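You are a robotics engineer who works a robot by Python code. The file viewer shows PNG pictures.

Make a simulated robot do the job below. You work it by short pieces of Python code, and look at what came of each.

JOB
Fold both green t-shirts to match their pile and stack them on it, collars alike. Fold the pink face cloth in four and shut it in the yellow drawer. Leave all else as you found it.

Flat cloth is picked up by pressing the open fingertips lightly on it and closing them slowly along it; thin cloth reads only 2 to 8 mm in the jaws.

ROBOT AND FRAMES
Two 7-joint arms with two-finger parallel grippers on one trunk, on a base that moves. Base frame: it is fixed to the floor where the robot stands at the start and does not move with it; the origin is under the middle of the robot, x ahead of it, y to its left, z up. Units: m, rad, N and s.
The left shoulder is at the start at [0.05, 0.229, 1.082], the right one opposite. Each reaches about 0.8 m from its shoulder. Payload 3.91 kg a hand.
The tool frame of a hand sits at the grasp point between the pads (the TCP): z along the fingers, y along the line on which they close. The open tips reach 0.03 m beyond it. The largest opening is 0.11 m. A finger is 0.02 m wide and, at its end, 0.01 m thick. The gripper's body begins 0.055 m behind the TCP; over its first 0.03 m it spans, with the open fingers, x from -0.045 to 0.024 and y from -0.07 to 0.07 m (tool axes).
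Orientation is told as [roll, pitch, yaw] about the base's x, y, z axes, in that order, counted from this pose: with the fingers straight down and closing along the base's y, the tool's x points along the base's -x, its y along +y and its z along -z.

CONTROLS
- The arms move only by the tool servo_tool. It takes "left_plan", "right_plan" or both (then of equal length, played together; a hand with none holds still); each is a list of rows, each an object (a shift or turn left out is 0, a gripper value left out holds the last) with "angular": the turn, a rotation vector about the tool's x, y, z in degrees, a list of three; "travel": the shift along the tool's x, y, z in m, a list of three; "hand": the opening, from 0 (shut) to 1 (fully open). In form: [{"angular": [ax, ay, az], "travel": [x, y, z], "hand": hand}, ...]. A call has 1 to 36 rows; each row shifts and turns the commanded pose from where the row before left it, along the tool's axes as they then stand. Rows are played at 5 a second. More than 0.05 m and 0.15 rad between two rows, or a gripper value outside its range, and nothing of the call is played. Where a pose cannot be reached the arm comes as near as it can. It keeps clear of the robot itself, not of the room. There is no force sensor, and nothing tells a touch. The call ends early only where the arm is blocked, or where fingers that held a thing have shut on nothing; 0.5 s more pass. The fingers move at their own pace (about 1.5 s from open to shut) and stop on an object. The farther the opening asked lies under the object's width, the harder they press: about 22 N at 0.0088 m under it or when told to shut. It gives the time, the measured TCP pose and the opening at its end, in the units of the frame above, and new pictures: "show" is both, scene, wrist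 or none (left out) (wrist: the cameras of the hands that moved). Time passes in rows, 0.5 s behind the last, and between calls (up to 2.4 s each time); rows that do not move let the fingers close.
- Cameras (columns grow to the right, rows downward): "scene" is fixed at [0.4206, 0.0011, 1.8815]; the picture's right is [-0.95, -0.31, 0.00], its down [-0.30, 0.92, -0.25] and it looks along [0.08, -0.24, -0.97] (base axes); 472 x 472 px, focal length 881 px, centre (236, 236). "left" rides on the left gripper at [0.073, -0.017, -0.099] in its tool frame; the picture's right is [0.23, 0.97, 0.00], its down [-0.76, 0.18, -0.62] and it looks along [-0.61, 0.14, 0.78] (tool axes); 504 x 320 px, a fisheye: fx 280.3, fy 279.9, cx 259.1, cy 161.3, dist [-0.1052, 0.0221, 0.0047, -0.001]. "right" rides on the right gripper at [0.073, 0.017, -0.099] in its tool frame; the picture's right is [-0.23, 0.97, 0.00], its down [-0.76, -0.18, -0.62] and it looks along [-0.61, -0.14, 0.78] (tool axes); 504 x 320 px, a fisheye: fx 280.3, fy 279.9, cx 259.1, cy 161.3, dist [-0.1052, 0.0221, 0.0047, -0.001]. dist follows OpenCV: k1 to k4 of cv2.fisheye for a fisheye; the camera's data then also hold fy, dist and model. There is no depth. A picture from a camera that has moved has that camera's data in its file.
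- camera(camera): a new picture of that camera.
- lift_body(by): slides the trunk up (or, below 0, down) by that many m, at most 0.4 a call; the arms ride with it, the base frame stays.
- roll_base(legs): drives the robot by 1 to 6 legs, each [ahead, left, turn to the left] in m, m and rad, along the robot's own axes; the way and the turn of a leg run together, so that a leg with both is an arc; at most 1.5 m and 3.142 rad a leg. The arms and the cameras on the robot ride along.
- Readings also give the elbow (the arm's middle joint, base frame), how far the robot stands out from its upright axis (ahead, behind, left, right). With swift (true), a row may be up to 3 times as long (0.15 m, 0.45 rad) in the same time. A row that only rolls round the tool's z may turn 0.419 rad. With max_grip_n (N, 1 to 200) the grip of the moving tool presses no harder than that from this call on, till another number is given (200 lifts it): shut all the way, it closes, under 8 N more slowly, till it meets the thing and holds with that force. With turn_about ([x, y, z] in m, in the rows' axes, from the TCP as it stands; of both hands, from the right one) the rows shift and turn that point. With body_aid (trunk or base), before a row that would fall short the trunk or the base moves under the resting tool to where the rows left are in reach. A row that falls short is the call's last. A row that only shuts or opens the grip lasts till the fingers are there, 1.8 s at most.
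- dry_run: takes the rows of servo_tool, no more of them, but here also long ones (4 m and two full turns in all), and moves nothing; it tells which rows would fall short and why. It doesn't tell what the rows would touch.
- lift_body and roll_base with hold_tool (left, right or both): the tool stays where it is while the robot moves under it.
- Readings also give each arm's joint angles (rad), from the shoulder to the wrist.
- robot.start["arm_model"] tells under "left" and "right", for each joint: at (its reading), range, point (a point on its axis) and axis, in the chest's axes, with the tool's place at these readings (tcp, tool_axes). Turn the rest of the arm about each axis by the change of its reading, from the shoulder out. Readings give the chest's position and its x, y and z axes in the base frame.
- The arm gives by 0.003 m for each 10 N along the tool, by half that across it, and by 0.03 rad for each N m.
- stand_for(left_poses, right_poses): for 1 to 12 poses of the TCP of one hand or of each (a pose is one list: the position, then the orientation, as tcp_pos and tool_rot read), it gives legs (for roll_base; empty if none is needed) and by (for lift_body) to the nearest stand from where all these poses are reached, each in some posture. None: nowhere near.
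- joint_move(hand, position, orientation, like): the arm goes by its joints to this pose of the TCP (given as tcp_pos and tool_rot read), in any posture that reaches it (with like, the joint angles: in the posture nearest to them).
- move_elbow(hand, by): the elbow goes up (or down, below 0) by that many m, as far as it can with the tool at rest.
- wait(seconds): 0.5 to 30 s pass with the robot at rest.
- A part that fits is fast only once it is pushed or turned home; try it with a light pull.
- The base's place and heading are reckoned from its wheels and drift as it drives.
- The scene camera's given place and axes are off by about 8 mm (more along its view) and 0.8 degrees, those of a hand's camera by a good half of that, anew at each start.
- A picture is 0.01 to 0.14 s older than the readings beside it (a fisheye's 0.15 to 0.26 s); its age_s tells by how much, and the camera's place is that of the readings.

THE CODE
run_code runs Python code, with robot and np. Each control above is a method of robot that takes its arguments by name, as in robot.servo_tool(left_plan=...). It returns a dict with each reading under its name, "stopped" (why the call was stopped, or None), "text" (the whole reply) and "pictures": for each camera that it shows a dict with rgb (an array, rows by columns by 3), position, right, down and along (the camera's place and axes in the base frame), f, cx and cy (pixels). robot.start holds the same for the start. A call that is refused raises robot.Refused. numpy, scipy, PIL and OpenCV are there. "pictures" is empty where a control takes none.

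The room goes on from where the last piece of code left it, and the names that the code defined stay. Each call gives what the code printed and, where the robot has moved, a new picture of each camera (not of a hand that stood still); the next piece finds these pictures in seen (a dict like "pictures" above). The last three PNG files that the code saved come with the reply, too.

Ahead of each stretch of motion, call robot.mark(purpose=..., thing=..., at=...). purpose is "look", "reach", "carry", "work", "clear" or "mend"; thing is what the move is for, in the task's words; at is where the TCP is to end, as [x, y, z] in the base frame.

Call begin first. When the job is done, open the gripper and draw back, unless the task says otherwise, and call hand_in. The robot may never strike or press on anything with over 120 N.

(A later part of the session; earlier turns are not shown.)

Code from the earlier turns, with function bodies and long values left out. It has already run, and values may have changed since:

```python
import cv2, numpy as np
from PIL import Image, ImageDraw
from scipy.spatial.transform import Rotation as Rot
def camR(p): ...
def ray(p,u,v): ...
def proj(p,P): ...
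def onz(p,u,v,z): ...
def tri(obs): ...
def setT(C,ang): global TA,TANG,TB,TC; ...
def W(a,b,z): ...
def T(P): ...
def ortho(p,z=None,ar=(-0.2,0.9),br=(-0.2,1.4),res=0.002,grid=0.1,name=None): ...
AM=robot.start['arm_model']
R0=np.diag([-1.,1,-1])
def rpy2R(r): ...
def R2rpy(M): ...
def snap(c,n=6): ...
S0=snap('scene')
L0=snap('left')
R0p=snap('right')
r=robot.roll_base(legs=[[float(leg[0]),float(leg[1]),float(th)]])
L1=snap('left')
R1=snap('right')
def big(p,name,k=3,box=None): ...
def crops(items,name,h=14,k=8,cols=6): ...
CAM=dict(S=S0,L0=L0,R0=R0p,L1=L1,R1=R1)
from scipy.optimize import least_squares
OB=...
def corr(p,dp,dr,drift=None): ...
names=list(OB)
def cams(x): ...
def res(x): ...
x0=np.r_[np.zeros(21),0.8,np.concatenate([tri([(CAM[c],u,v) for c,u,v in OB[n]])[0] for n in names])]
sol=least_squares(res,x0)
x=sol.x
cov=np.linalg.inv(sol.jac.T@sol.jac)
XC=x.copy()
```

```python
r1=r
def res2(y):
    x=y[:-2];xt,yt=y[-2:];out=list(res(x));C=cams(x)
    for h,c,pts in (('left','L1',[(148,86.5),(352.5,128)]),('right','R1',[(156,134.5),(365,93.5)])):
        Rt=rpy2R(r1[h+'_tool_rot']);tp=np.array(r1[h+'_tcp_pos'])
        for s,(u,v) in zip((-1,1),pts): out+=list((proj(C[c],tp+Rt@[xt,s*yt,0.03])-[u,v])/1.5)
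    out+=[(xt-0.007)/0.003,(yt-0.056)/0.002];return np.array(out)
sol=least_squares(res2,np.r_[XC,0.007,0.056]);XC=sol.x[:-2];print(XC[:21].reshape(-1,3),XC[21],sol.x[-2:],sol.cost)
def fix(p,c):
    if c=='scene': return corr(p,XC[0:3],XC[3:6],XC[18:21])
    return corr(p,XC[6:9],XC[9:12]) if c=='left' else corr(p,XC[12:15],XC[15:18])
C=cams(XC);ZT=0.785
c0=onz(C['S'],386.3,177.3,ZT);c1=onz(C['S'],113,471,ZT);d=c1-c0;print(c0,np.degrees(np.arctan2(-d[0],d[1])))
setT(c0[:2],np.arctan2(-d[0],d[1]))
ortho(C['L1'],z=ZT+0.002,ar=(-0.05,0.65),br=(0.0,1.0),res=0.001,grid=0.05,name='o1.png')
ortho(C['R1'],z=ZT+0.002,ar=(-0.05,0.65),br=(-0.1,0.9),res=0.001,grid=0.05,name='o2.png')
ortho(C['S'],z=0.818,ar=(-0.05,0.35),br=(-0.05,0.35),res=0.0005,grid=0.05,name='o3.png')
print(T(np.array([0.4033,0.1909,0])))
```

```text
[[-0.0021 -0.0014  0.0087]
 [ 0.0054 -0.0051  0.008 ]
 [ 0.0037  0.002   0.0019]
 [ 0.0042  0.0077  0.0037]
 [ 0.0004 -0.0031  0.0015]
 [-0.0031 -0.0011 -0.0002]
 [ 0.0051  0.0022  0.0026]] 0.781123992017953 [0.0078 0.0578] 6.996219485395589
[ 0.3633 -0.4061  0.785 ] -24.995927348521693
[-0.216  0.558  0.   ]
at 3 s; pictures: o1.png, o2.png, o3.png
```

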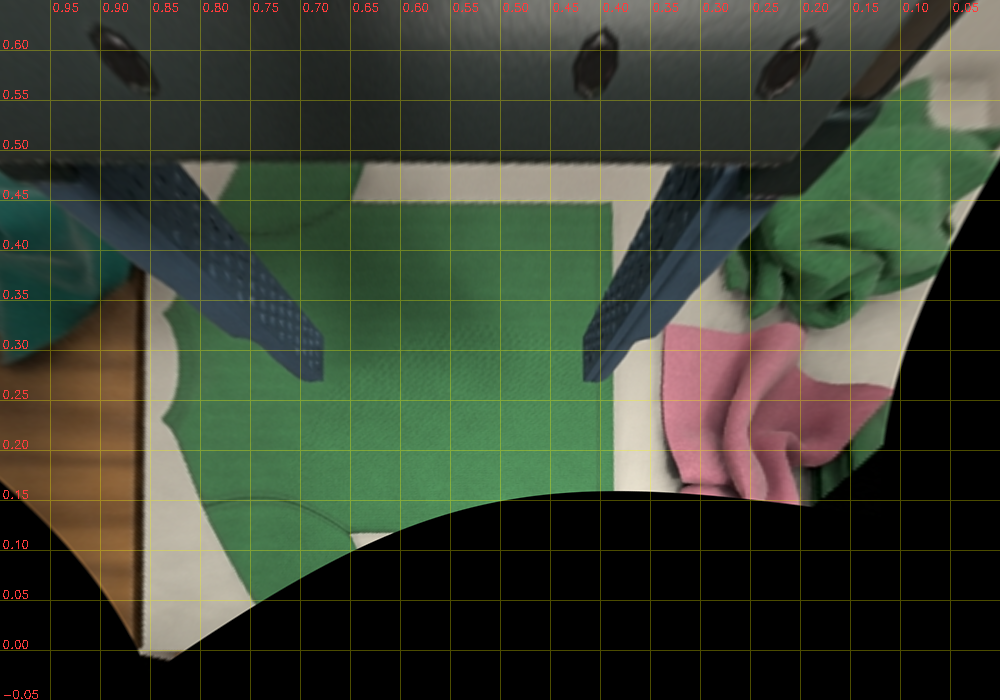

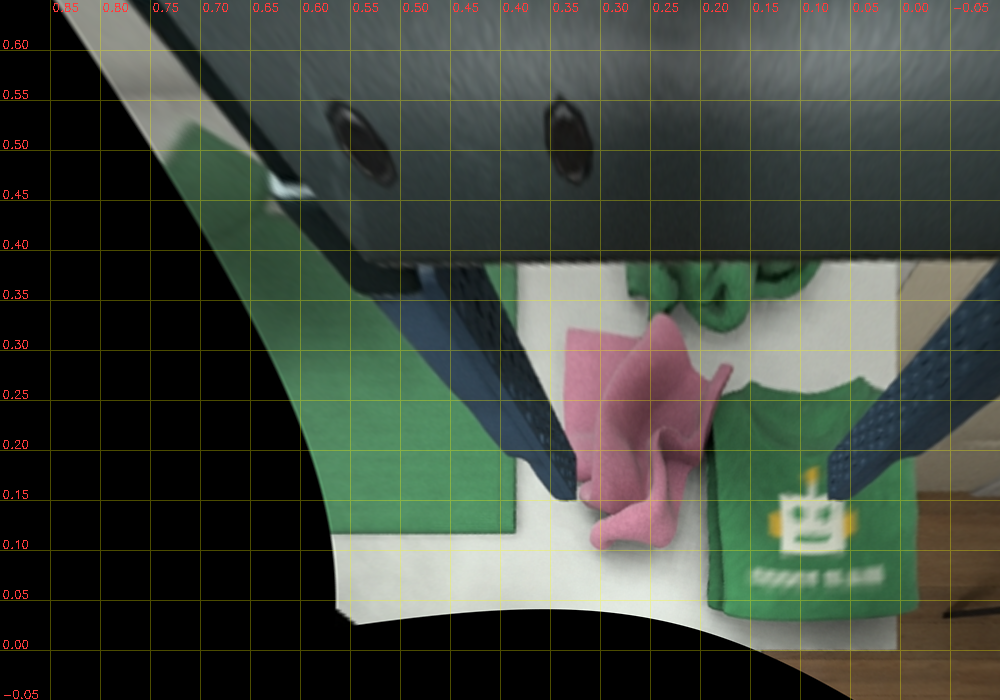

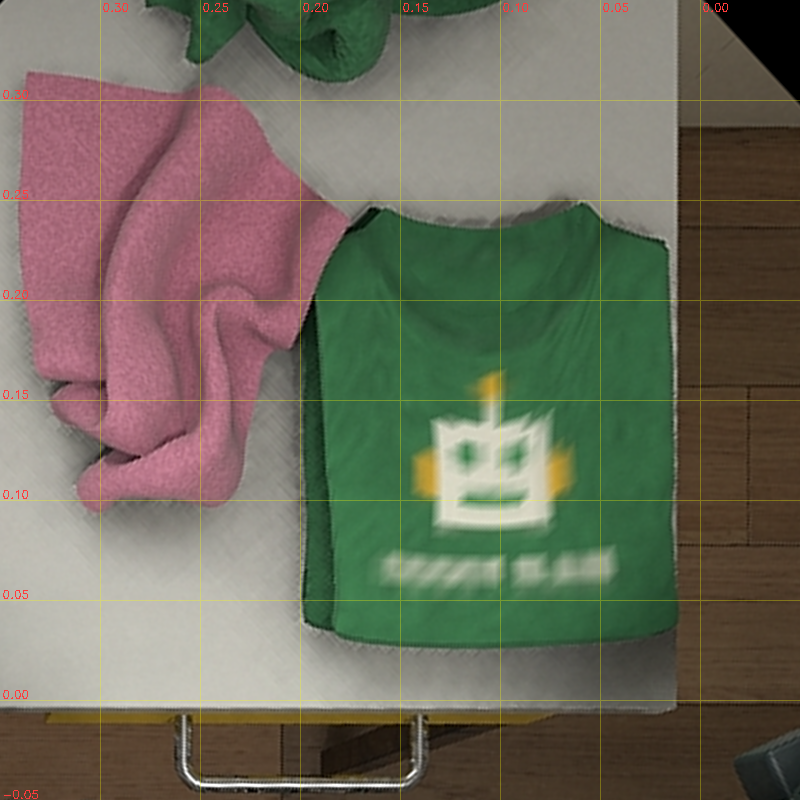

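```python
from scipy.interpolate import PchipInterpolator, CubicSpline
from scipy.spatial.transform import Slerp
ST=dict(r1)
CMD={}
def sync(hs=('left','right')):
    for h in hs:
        g=CMD[h][2] if h in CMD else 1.0
        CMD[h]=[np.array(ST[h+'_tcp_pos'],float),rpy2R(ST[h+'_tool_rot']),g]
sync()
def RT(): return Rot.from_rotvec([0,0,TANG]).as_matrix()
def ori(yaw,ldir=0,lean=0):
    # yaw about vertical (table frame); fingers lean toward ldir by lean
    ld=np.radians(ldir);ax=np.array([np.sin(ld),-np.cos(ld),0])
    return RT()@Rot.from_rotvec(ax*np.radians(lean)).as_matrix()@Rot.from_rotvec([0,0,np.radians(yaw)]).as_matrix()@R0
def tip(a,b,h,yaw,ldir=0,lean=0,gap=None):
    # pose whose fingertip centre is at table (a,b), h above the table
    Rm=ori(yaw,ldir,lean);return (W(a,b,ZT+h)-0.03*Rm[:,2],Rm,None if gap is None else gap/0.11)
def tipof(h,src='meas'):
    p,Rm=(np.array(ST[h+'_tcp_pos']),rpy2R(ST[h+'_tool_rot'])) if src=='meas' else CMD[h][:2]
    q=T(p+0.03*Rm[:,2]);q[2]-=ZT;return q
def plan(way,v=0.04,w=0.13,ns=None,start=None):
    # way: {hand:[(p,R,g),...]} equal lengths; returns rows and end poses
    start=start or CMD;hs=list(way);K=len(way[hs[0]]);full={}
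    for h in hs:
        seq=[tuple(start[h])]
        for p,Rm,g in way[h]: seq.append((seq[-1][0] if p is None else np.array(p),seq[-1][1] if Rm is None else Rm,seq[-1][2] if g is None else g))
        full[h]=seq
    n=[]
    for k in range(K):
        m=1
        for h in hs:
            a,b=full[h][k],full[h][k+1]
            m=max(m,np.linalg.norm(b[0]-a[0])/v,Rot.from_matrix(a[1].T@b[1]).magnitude()/w)
        m=int(np.ceil(m-1e-6))
        if ns and ns[k]: m=max(m,ns[k])
        n.append(m)
    for it in range(40):
        t=np.r_[0,np.cumsum(n)];tt=np.arange(t[-1]+1);rows={};bad=set();traj={}
        for h in hs:
            seq=full[h];Pk=np.array([s[0] for s in seq])@RT()
            Pp=(PchipInterpolator(t,Pk)(tt))@RT().T
            Rs=Slerp(t,Rot.from_matrix([s[1] for s in seq]))(tt).as_matrix();G=np.interp(tt,t,[s[2] for s in seq]);rr=[]
            for i in range(1,len(tt)):
                tr=Rs[i-1].T@(Pp[i]-Pp[i-1]);an=Rot.from_matrix(Rs[i-1].T@Rs[i]).as_rotvec()
                if np.linalg.norm(tr)>0.0495 or np.linalg.norm(an)>0.149: bad.add(int(np.searchsorted(t,i)-1))
                rr.append({'angular':[float(x) for x in np.degrees(an)],'travel':[float(x) for x in tr],'hand':float(np.clip(G[i],0,1))})
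            rows[h]=rr;traj[h]=(Pp,Rs,G)
        if not bad: break
        for k in bad: n[k]+=1
    return rows,{h:list(full[h][-1]) for h in hs},traj
def report():
    for h in ('left','right'):
        Rm=rpy2R(ST[h+'_tool_rot'])
        print(h,'tip',tipof(h),'cmd',tipof(h,'cmd'),'roterr %.3f'%Rot.from_matrix(Rm.T@CMD[h][1]).magnitude(),'gap',ST[h+'_finger_gap'],'q',ST[h+'_joint angles'],'elb',T(np.array(ST[h+'_elbow'])).round(2))
    c=ST['robot x, y, heading'];print('t',ST['time'],'stopped',ST['stopped'],'base',T(np.array([c[0],c[1],0]))[:2],'%.1f'%np.degrees(c[2]-TANG),'chest z',ST['chest position'][2])
def dry(way,**kw):
    rows,end,_=plan(way,**kw);n=len(next(iter(rows.values())))
    r=robot.dry_run(**{h+'_plan':rows[h][:36] for h in rows});print(n,'rows:',r['text']);return r
def go(way,mark=None,extra=None,quiet=False,**kw):
    rows,end,traj=plan(way,**kw);n=len(next(iter(rows.values())))
    if mark:
        h=mark[2] if len(mark)>2 else list(way)[0]
        robot.mark(purpose=mark[0],thing=mark[1],at=[float(x) for x in end[h][0]])
    nc=int(np.ceil(n/36));cuts=np.linspace(0,n,nc+1).round().astype(int)
    for i,j in zip(cuts[:-1],cuts[1:]):
        r=robot.servo_tool(**{h+'_plan':rows[h][i:j] for h in rows},**(extra or {}));ST.update(r)
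        for h in rows: CMD[h]=[traj[h][0][j],traj[h][1][j],float(traj[h][2][j])]
        if r['stopped']:
            print('STOPPED',r['text']);sync(list(rows));break
    if not quiet or r['stopped']: print(n,'rows');report()
    return not r['stopped']
def look(c,n=4): return fix(snap(c,n),c)
for a in (0.42,0.45,0.48,0.5,0.52):
    p,Rm,_=tip(a,0.72,0,-90);print(a,robot.stand_for(left_poses=[list(p)+list(R2rpy(Rm))])['text'].replace('\n',' '))
way={'left':[tip(0.07,0.715,0.07,-90,gap=0.045)],'right':[tip(0.14,0.405,0.07,90,gap=0.045)]}
dry(way)
```

```text
0.42 legs: [[0.0, 0.0, -0.524]] by: 0.0
0.45 legs: [[0.0, 0.0, -1.047]] by: 0.0
0.48 legs: [[0.0, 0.0, -1.047]] by: 0.0
0.5 legs: [[0.0, 0.0, -1.047]] by: -0.1
0.52 legs: [[0.0, 0.0, -1.047]] by: 0.0
13 rows: every row is in reach
at 3 s; pictures: scene
```

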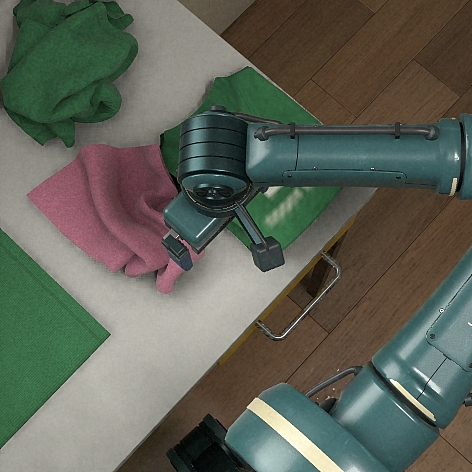

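```python
go(way,mark=('reach','near sleeve and hem corner of the flat green t-shirt'))
L2=look('left');R2=look('right')
ortho(L2,z=ZT+0.002,ar=(-0.05,0.3),br=(0.5,0.9),res=0.0005,grid=0.025,name='o1.png')
ortho(R2,z=ZT+0.002,ar=(-0.02,0.33),br=(0.28,0.68),res=0.0005,grid=0.025,name='o2.png')
```

```text
13 rows
left tip [0.0699 0.7148 0.0698] cmd [0.07  0.715 0.07 ] roterr 0.008 gap 0.0454 q [1.489, 0.873, -1.515, 2.423, 1.527, -1.604, -0.023] elb [0.04 1.01 1.06]
right tip [0.139  0.4049 0.0704] cmd [0.14  0.405 0.07 ] roterr 0.004 gap 0.0448 q [-0.911, 2.522, 0.794, 2.182, 1.857, -1.007, -0.295] elb [0.05 0.16 1.23]
t 6.6 stopped None base [-0.22    0.5575] 0.4 chest z 1.0815
at 7 s; pictures: scene, right, left, o1.png, o2.png
```

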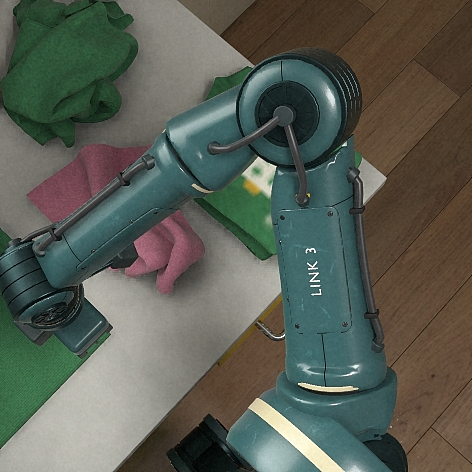

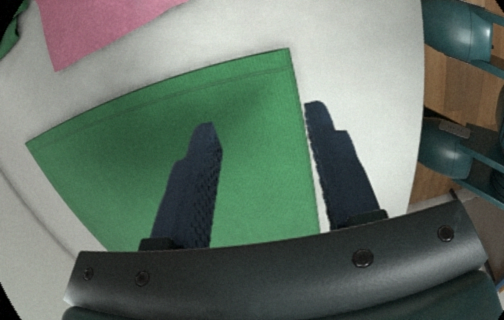

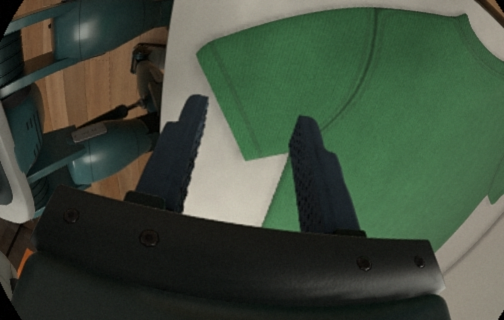

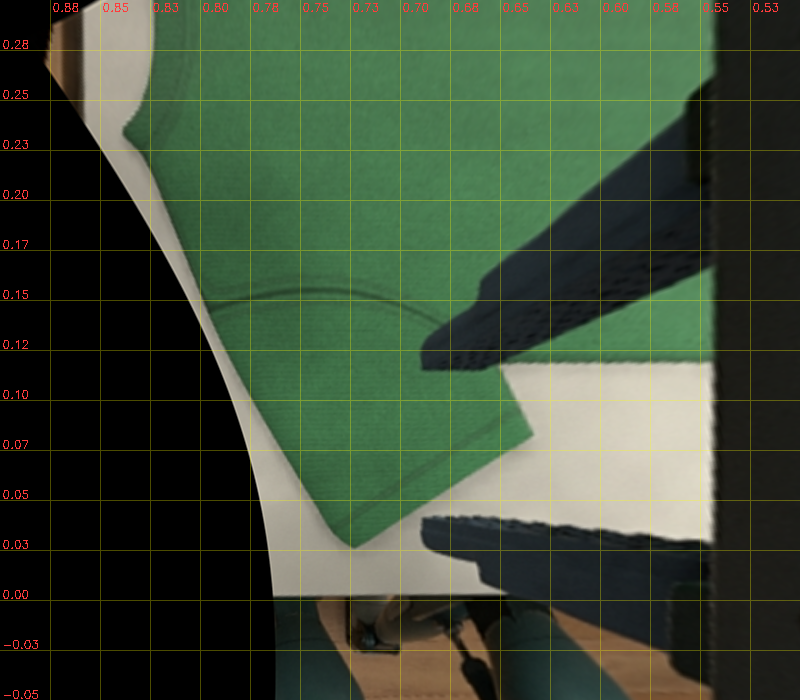

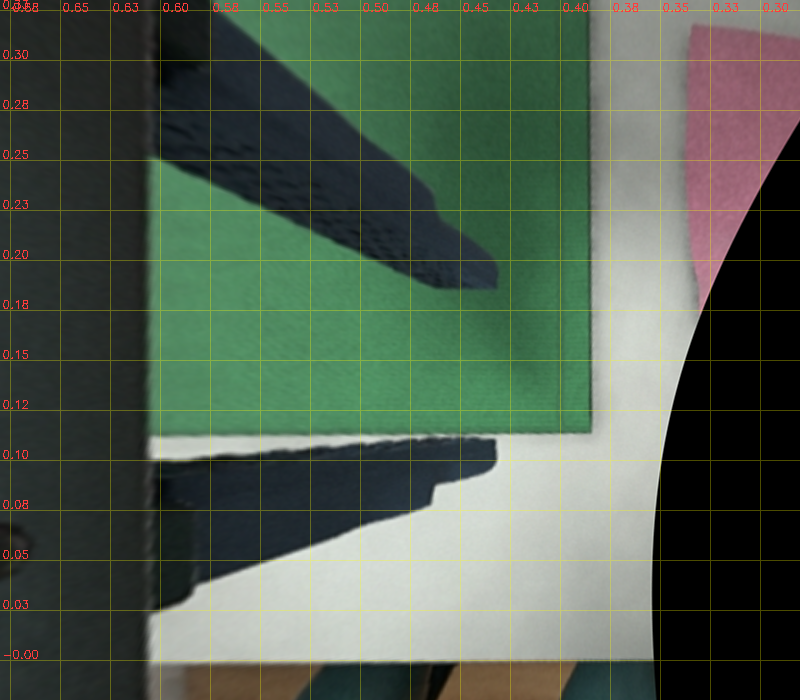

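```python
way={'left':[tip(0.066,0.705,0.012,-90,gap=0.045),tip(0.066,0.705,-0.002,-90)],'right':[tip(0.143,0.402,0.012,90,gap=0.045),tip(0.143,0.402,-0.002,90)]}
go(way,ns=[3,3],mark=('reach','near sleeve and hem corner of the flat green t-shirt'))
```

```text
6 rows
left tip [ 0.0659  0.7044 -0.0007] cmd [ 0.066  0.705 -0.002] roterr 0.006 gap 0.0454 q [1.33, 0.826, -1.649, 2.382, 1.269, -1.513, 0.002] elb [0.04 1.   1.03]
right tip [ 0.1419  0.4018 -0.0024] cmd [ 0.143  0.402 -0.002] roterr 0.003 gap 0.0448 q [-1.103, 2.569, 0.733, 2.138, 1.634, -0.895, -0.19] elb [0.08 0.18 1.19]
t 8.1 stopped None base [-0.22    0.5575] 0.4 chest z 1.0819
at 8 s; pictures: scene, right, left
```

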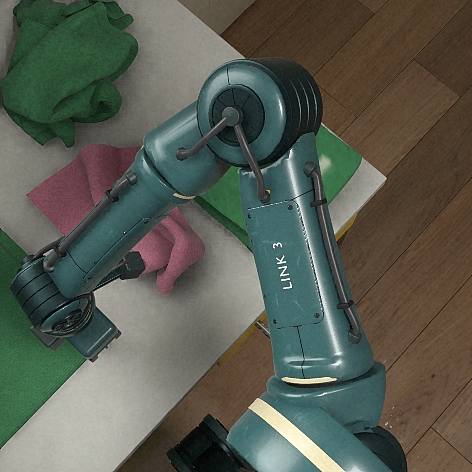

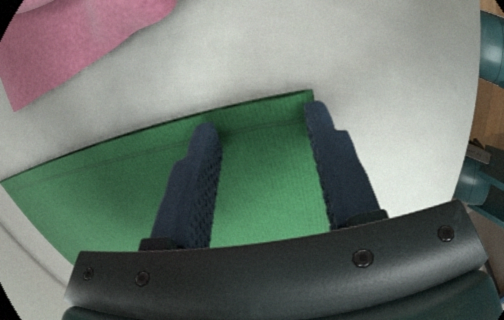

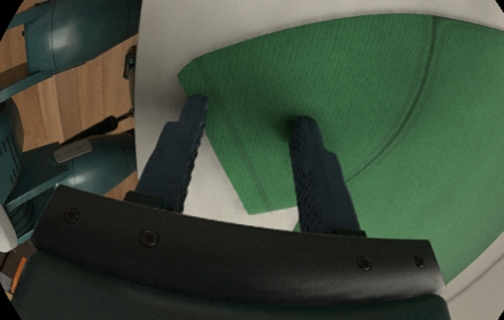

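```python
L3=look('left');R3=look('right')
crops([(R2,289,47,'R2'),(R3,312,89,'R3'),(L2,246,160,'L2'),(L3,249,213,'L3'),(R2,57,71,'R2'),(R3,14,110,'R3')],'z.png')
print(T(tri([(R2,289,47),(R3,312,89)])[0]),T(tri([(L2,246,160),(L3,249,213)])[0]))
big(R3,'o1.png',6,(170,60,370,220));big(L3,'o2.png',6,(150,50,350,220))
```

```text
[0.1128 0.3852 0.7841] [0.0824 0.6333 0.7864]
at 8 s; pictures: z.png, o1.png, o2.png
```

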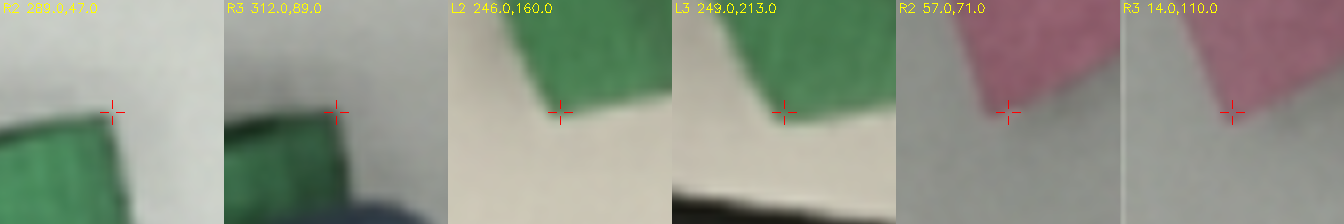

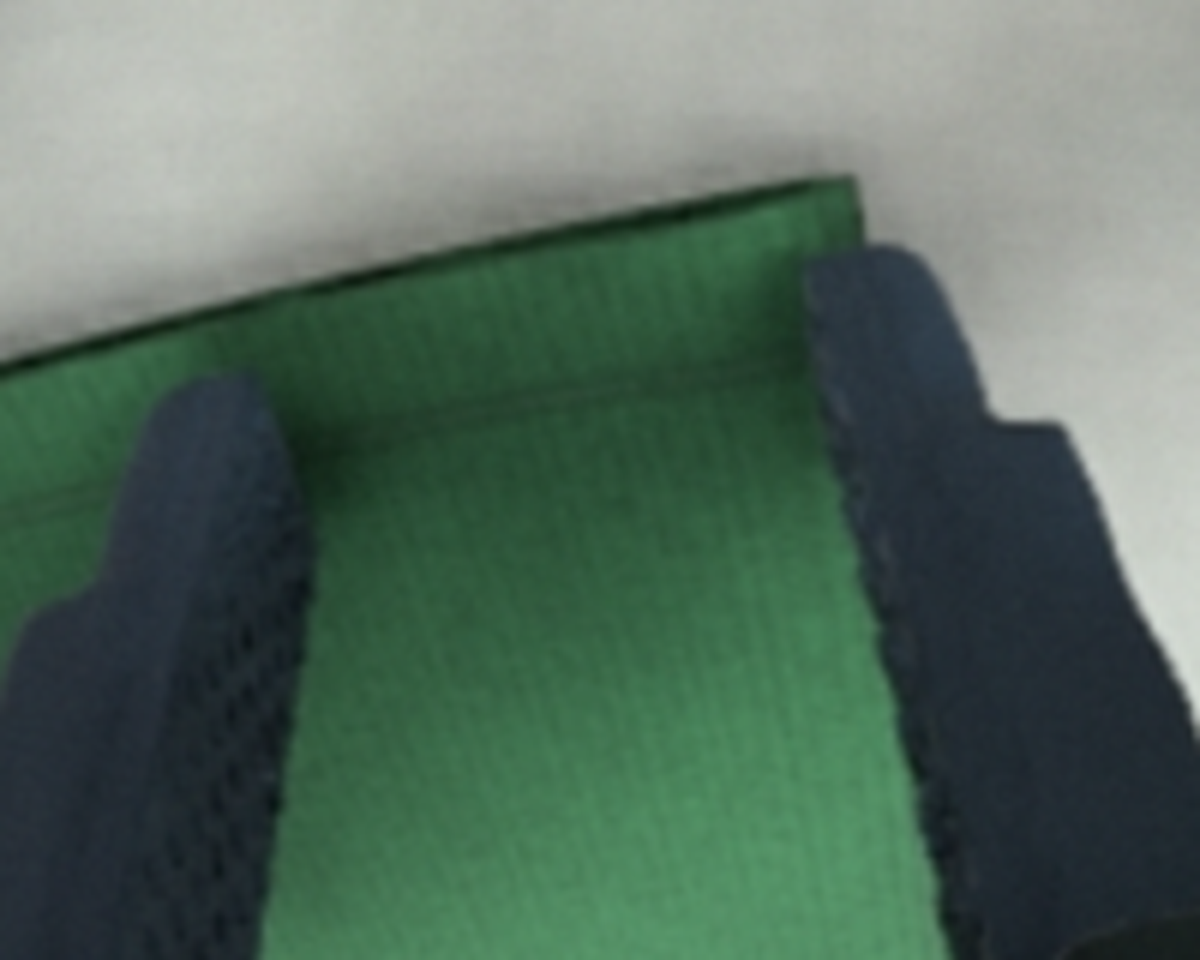

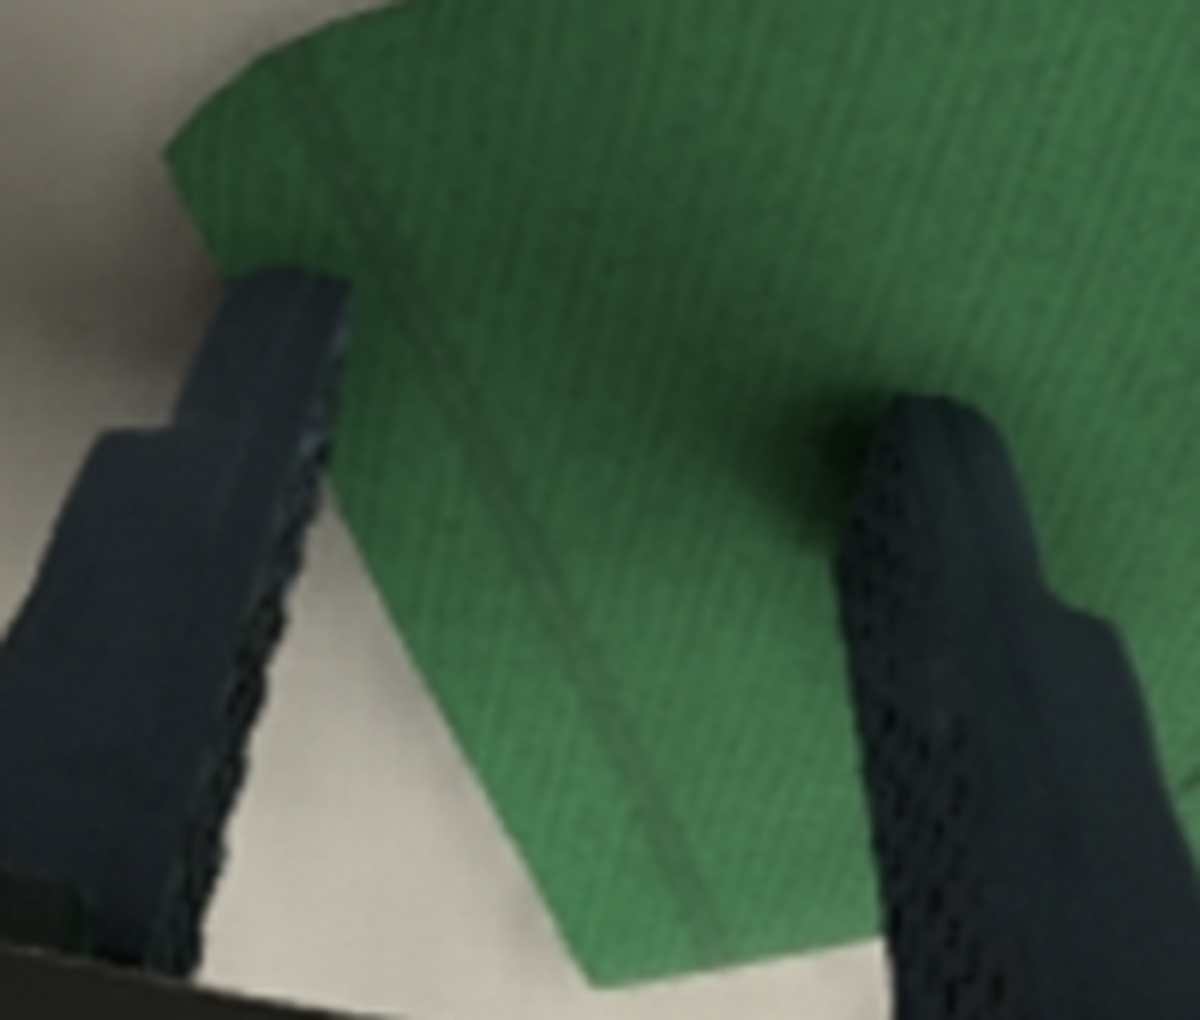

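```python
way={'left':[tip(0.066,0.705,-0.003,-90),tip(0.066,0.705,-0.003,-90,gap=0)],'right':[tip(0.143,0.402,-0.005,90),tip(0.143,0.402,-0.005,90,gap=0)]}
for h in way: way[h].append((None,None,0))
go(way,ns=[2,7,2])
L3=look('left');R3=look('right')
big(R3,'o1.png',5,(150,40,390,240));big(L3,'o2.png',5,(140,40,380,240))
```

```text
11 rows
left tip [ 0.0662  0.7041 -0.0008] cmd [ 0.066  0.705 -0.003] roterr 0.007 gap 0.0035 q [1.328, 0.824, -1.648, 2.382, 1.265, -1.513, -0.003] elb [0.04 1.   1.03]
right tip [ 0.1418  0.4012 -0.0048] cmd [ 0.143  0.402 -0.005] roterr 0.003 gap 0.0038 q [-1.108, 2.569, 0.728, 2.138, 1.623, -0.888, -0.187] elb [0.08 0.18 1.19]
t 11.9 stopped None base [-0.22    0.5575] 0.4 chest z 1.0818
at 12 s; pictures: scene, right, left, o1.png, o2.png
```

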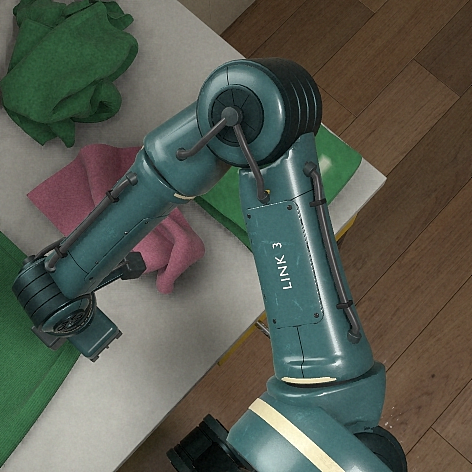

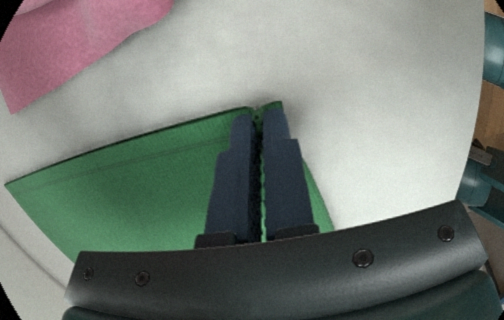

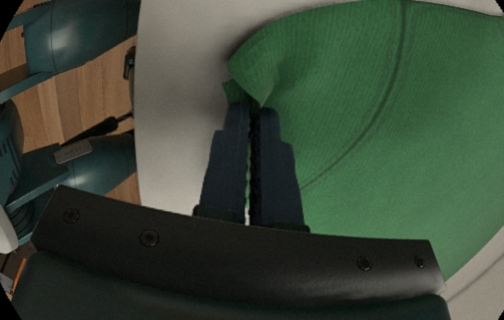

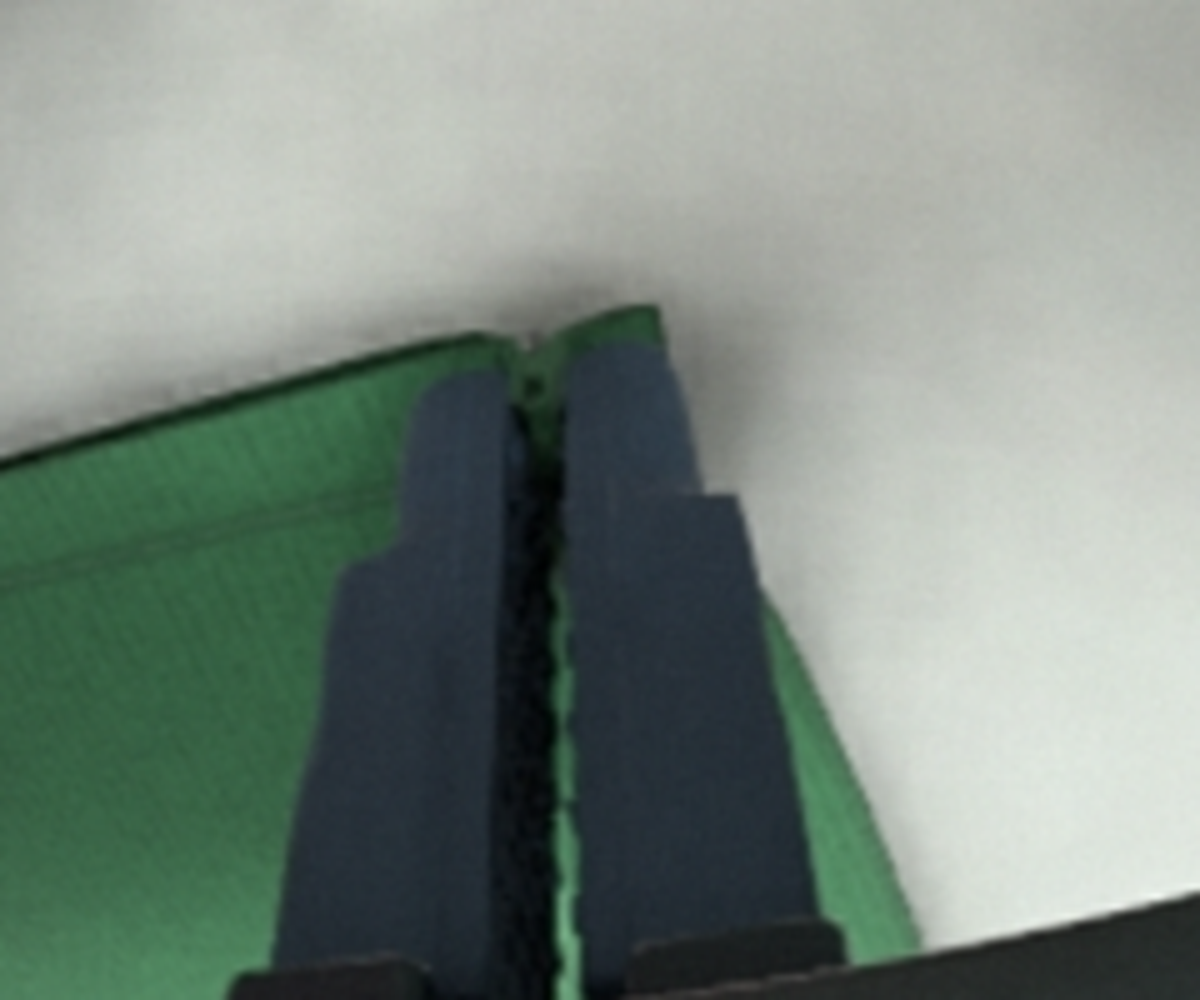

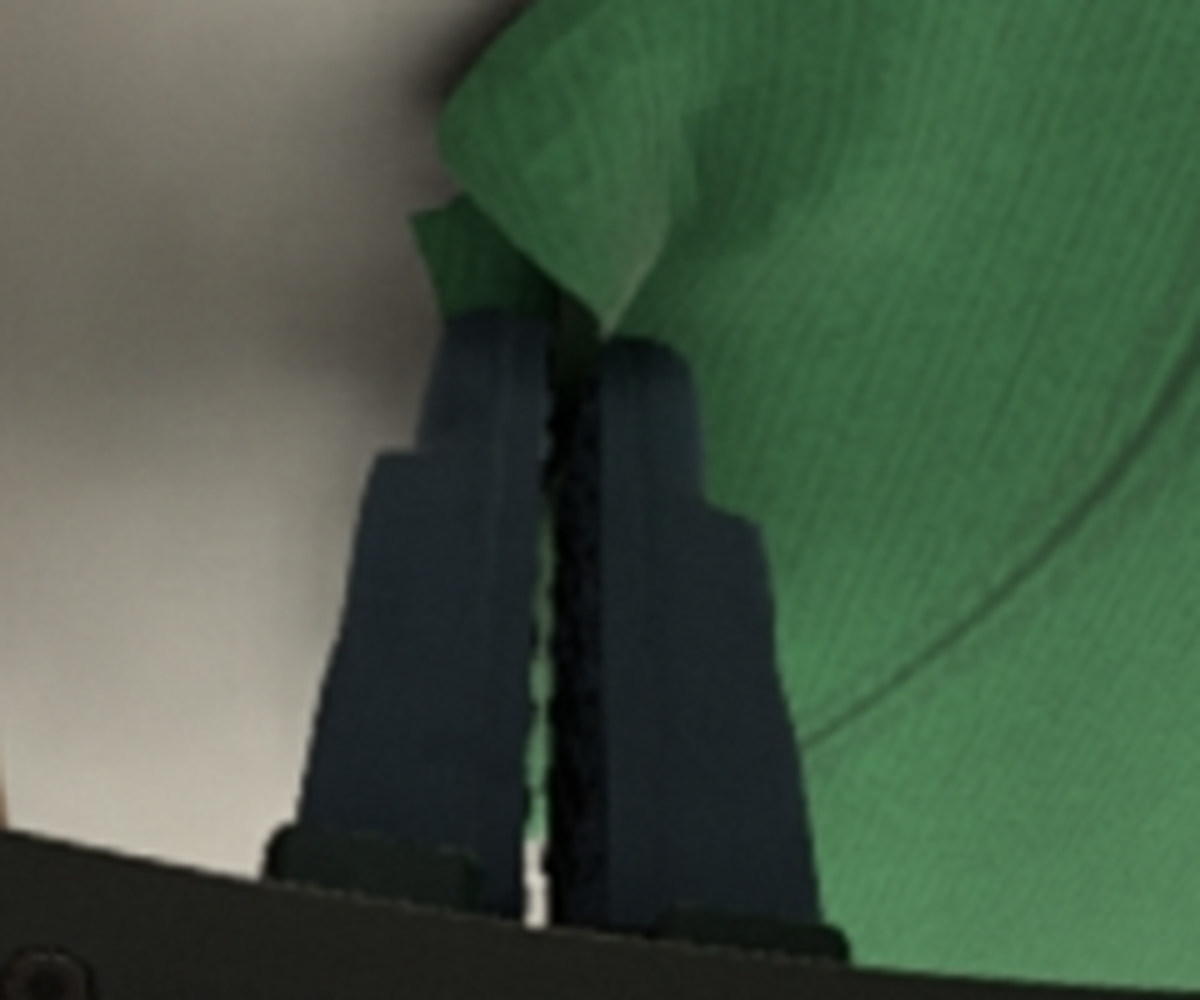

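```python
S3=look('scene')
ortho(L3,z=ZT+0.002,ar=(-0.05,0.3),br=(0.5,0.9),res=0.0005,grid=0.025,name='o1.png')
ortho(R3,z=ZT-0.002,ar=(0.03,0.48),br=(0.28,0.68),res=0.0005,grid=0.025,name='o2.png')
ortho(S3,z=ZT,ar=(0.0,0.35),br=(0.28,0.68),res=0.0005,grid=0.025,name='o3.png')
```

```text
at 12 s; pictures: o1.png, o2.png, o3.png
```

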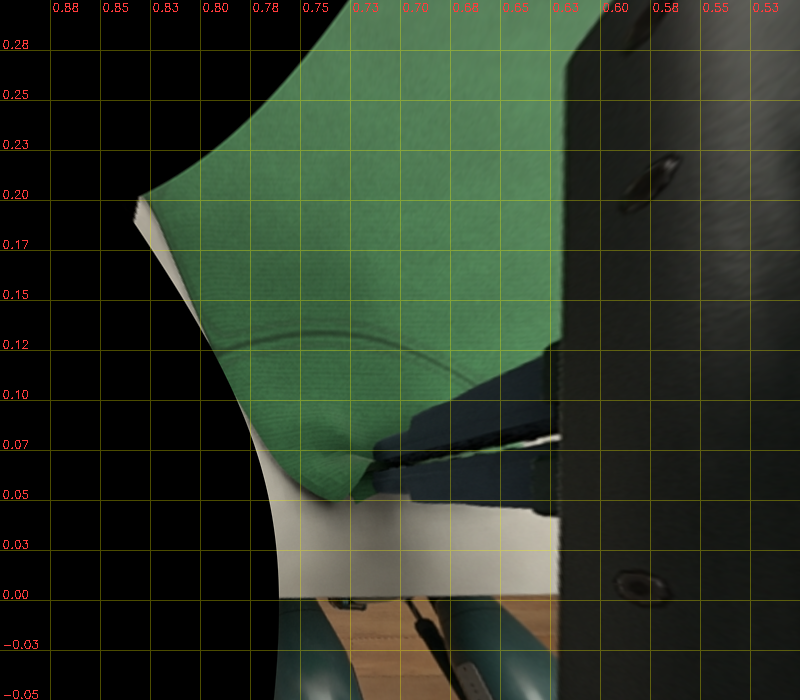

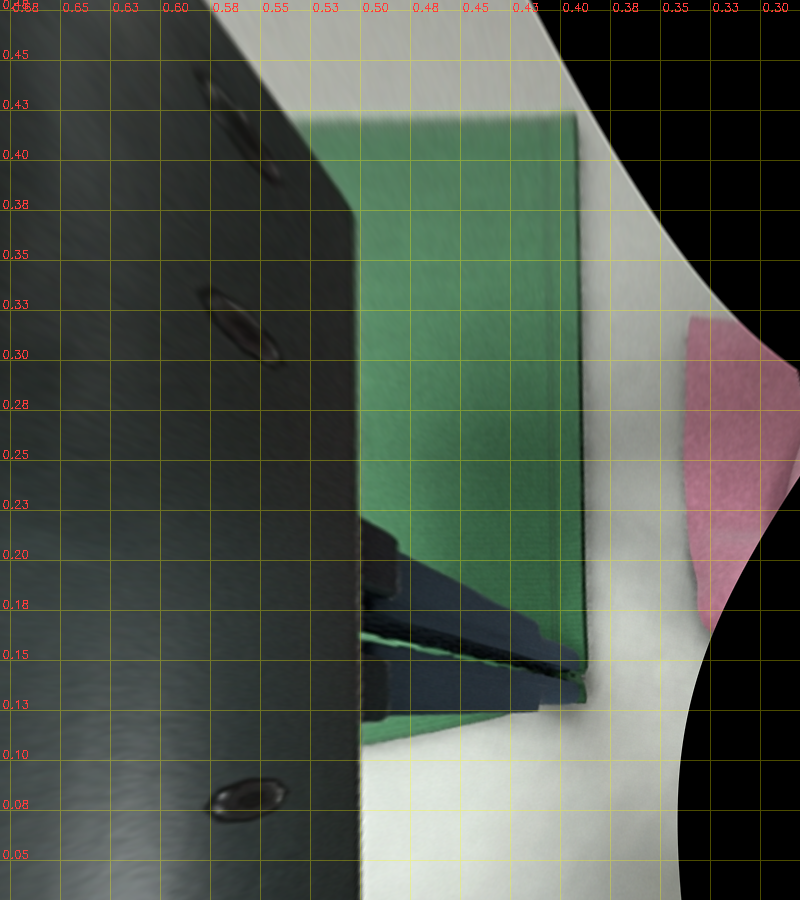

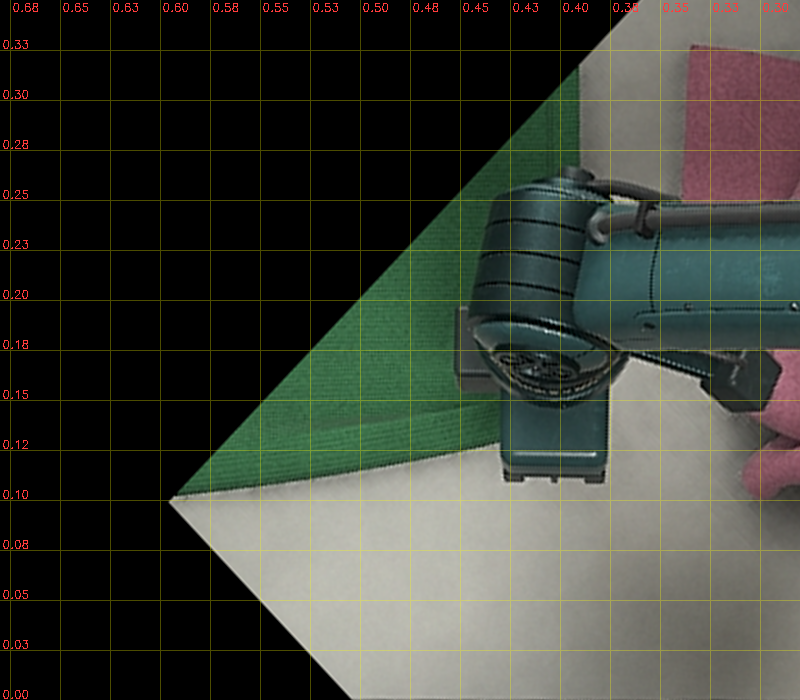

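```python
way={'left':[tip(0.078,0.705,0.04,-90,180,5),tip(0.12,0.705,0.078,-90,180,14),tip(0.18,0.705,0.088,-90,180,24),tip(0.24,0.705,0.062,-90,180,33),tip(0.276,0.705,0.026,-90,180,40)],
'right':[tip(0.146,0.402,0.012,90,180,5),tip(0.154,0.402,0.026,90,180,14),tip(0.170,0.402,0.033,90,180,24),tip(0.188,0.402,0.030,90,180,33),tip(0.200,0.402,0.020,90,180,40)]}
r=dry(way,ns=[3,3,3,3,3])
if 'every row' in r['text']:
    go(way,ns=[3,3,3,3,3],mark=('work','fold the near side of the green t-shirt'))
    L3=look('left');R3=look('right');S3=look('scene')
    big(R3,'o1.png',2);big(L3,'o2.png',2)
    ortho(S3,z=ZT,ar=(0.0,0.35),br=(0.28,0.68),res=0.0005,grid=0.025,name='o3.png')
```

```text
15 rows: right hand would fall short: row 7, 8, 9, 10, 11, 12, 13, 14, 15 (row 7: joint 1, 2 at its end (1 is at the shoulder); short by 0.005 m and 0.052 rad; another posture of the arm reaches the last pose; with body_aid the robot looks for a place from which the rows are in reach)
at 12 s; pictures: scene
```

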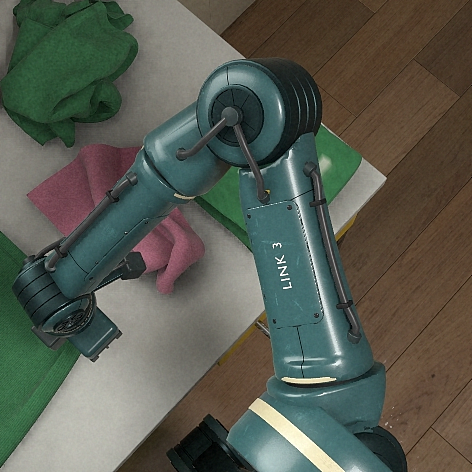

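```python
def mk(ld,le,ae=0.203):
    return {'left':[tip(0.078,0.705,0.04,-90,180,5),tip(0.12,0.705,0.078,-90,180,14),tip(0.18,0.705,0.088,-90,180,24),tip(0.24,0.705,0.062,-90,180,33),tip(0.276,0.705,0.026,-90,180,40)],
'right':[tip(0.146,0.402,0.012,90,ld,le*.15),tip(0.154,0.402,0.026,90,ld,le*.35),tip(0.170,0.402,0.033,90,ld,le*.6),tip(0.188,0.402,0.030,90,ld,le*.8),tip(ae,0.402,0.020,90,ld,le)]}
for ld,le in [(180,0),(180,8),(180,15),(135,15),(135,25),(120,25),(120,35),(105,25),(90,15)]:
    print(ld,le,end=' ');dry(mk(ld,le),ns=[3]*5)
def FK(h,q):
    m=AM[h];Rm=np.eye(3);t=np.zeros(3);pts=[]
    for i in range(7):
        p=np.array(m['point'][i]);pts.append(Rm@p+t)
        Ri=Rot.from_rotvec(np.array(m['axis'][i])/np.linalg.norm(m['axis'][i])*(q[i]-m['at'][i])).as_matrix()
        t=t+Rm@(p-Ri@p);Rm=Rm@Ri
    return Rm@np.array(m['tcp'])+t,Rm@np.array(m['tool_axes']).T,pts
def chest(): return np.array(ST['chest position']),np.array(ST['chest axes']).T
def IK(h,p,Rm,q0,ch=None,wq=0.01):
    c,Rc=ch or chest();pl=Rc.T@(p-c);Rl=Rc.T@Rm;rg=np.array(AM[h]['range']);q0=np.clip(q0,rg[:,0]+1e-3,rg[:,1]-1e-3)
    def f(q):
        a,b,_=FK(h,q);return np.r_[(a-pl)*10,Rot.from_matrix(b.T@Rl).as_rotvec()*2,wq*(q-q0)]
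    s=least_squares(f,q0,bounds=(rg[:,0],rg[:,1]));return s.x,np.linalg.norm(s.fun[:3])/10,np.linalg.norm(s.fun[3:6])/2
c,Rc=chest()
for h in ('left','right'): print(c+Rc@FK(h,ST[h+'_joint angles'])[0],ST[h+'_tcp_pos'])
```

```text
180 0 15 rows: every row is in reach
180 8 15 rows: right hand would fall short: row 14, 15 (row 14: joint 1, 2 at its end (1 is at the shoulder); short by 0.007 m and 0.017 rad; another posture of the arm reaches the last pose; with body_aid the robot looks for a place from which the rows are in reach)
180 15 15 rows: right hand would fall short: row 12, 13, 14, 15 (row 12: joint 1, 2 at its end (1 is at the shoulder); short by 0.008 m and 0.017 rad; another posture of the arm reaches the last pose; with body_aid the robot looks for a place from which the rows are in reach)
135 15 15 rows: every row is in reach
135 25 15 rows: every row is in reach
120 25 15 rows: every row is in reach
120 35 15 rows: every row is in reach
105 25 15 rows: every row is in reach
90 15 15 rows: every row is in reach
[0.7209 0.2039 0.8141] [0.7206, 0.2042, 0.8142]
[ 0.6613 -0.1019  0.8102] [0.6612, -0.1024, 0.8102]
at 12 s; pictures: scene
```

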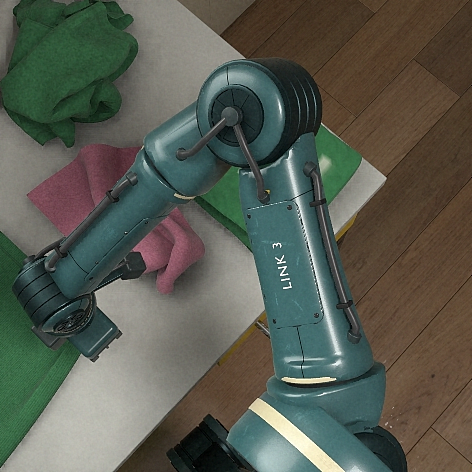

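```python
go(mk(135,25),ns=[3,3,3,3,3],mark=('work','fold the near side of the green t-shirt'))
L3=look('left');R3=look('right');S3=look('scene')
big(R3,'o1.png',2);big(L3,'o2.png',2)
ortho(S3,z=ZT,ar=(0.0,0.35),br=(0.28,0.68),res=0.0005,grid=0.025,name='o3.png')
```

```text
15 rows
left tip [0.2761 0.7048 0.0263] cmd [0.276 0.705 0.026] roterr 0.004 gap 0.0032 q [1.438, 0.073, -1.738, 0.452, 1.936, -2.019, -1.161] elb [0.13 0.79 1.04]
right tip [0.2021 0.4018 0.0197] cmd [0.203 0.402 0.02 ] roterr 0.004 gap 0.0038 q [-1.159, 2.557, 0.698, 1.649, 2.457, -1.005, -1.073] elb [0.08 0.17 1.17]
t 15.6 stopped None base [-0.22    0.5575] 0.4 chest z 1.0815
at 16 s; pictures: scene, right, left, o1.png, o2.png, o3.png
```

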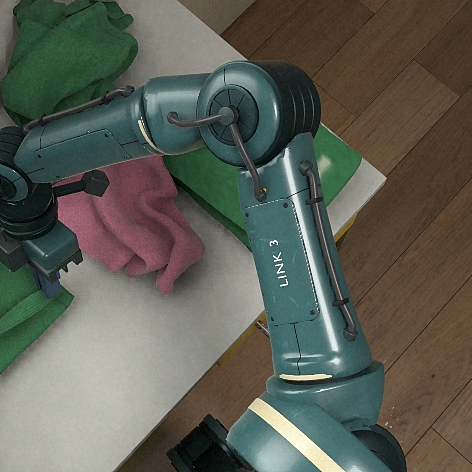

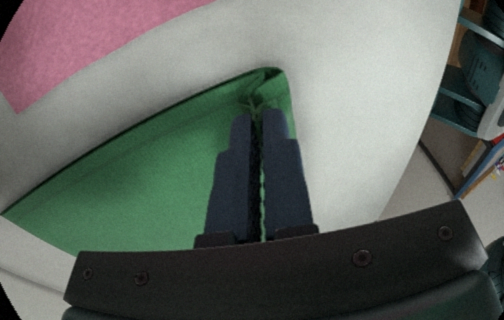

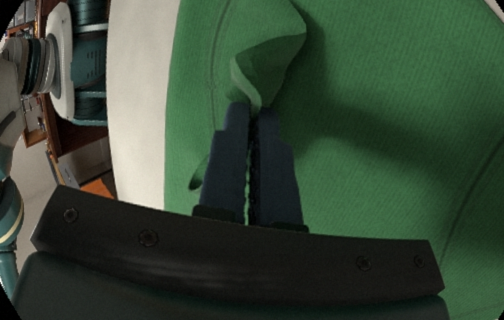

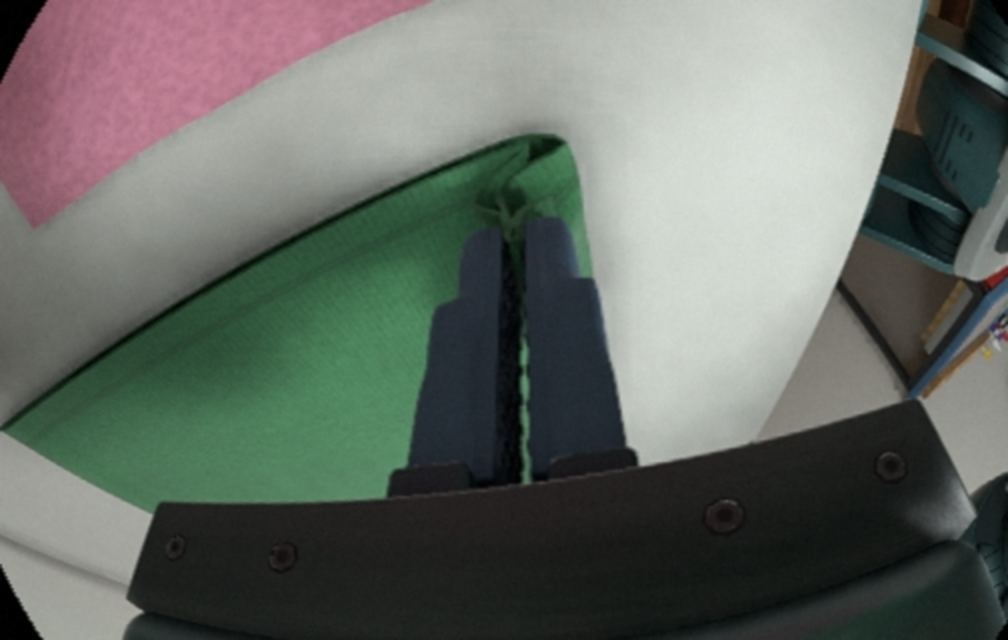

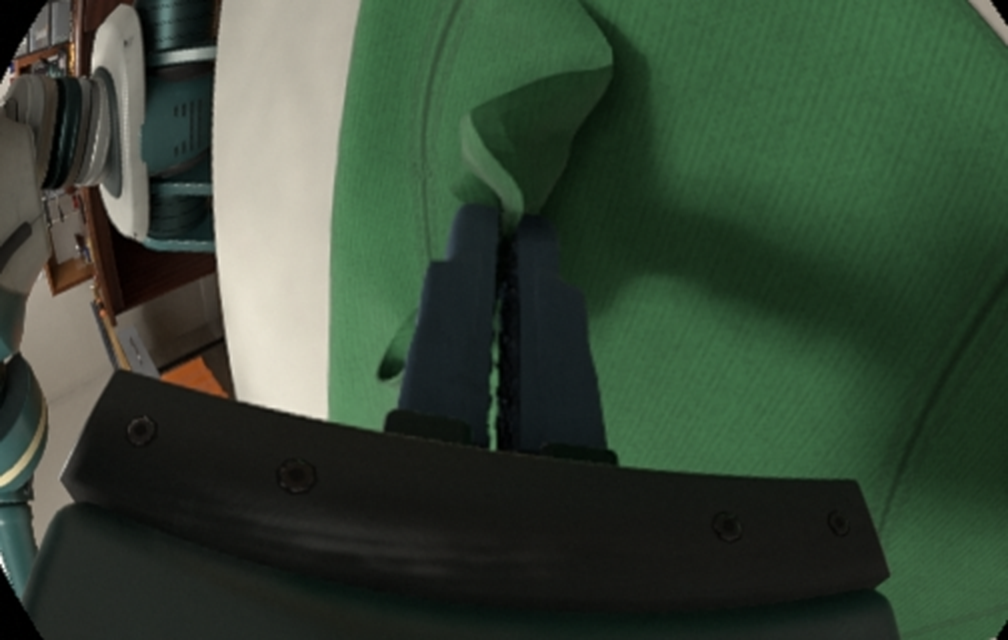

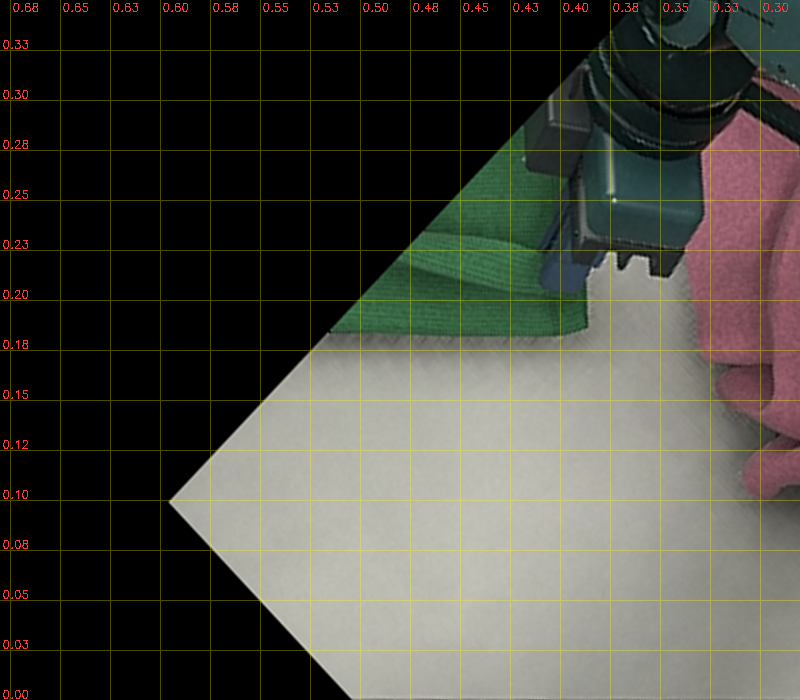

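```python
ortho(L3,z=ZT+0.006,ar=(0.1,0.55),br=(0.4,0.9),res=0.0006,grid=0.025,name='o1.png')
ortho(R3,z=ZT,ar=(0.1,0.55),br=(0.28,0.68),res=0.0006,grid=0.025,name='o2.png')
```

```text
at 16 s; pictures: o1.png, o2.png
```

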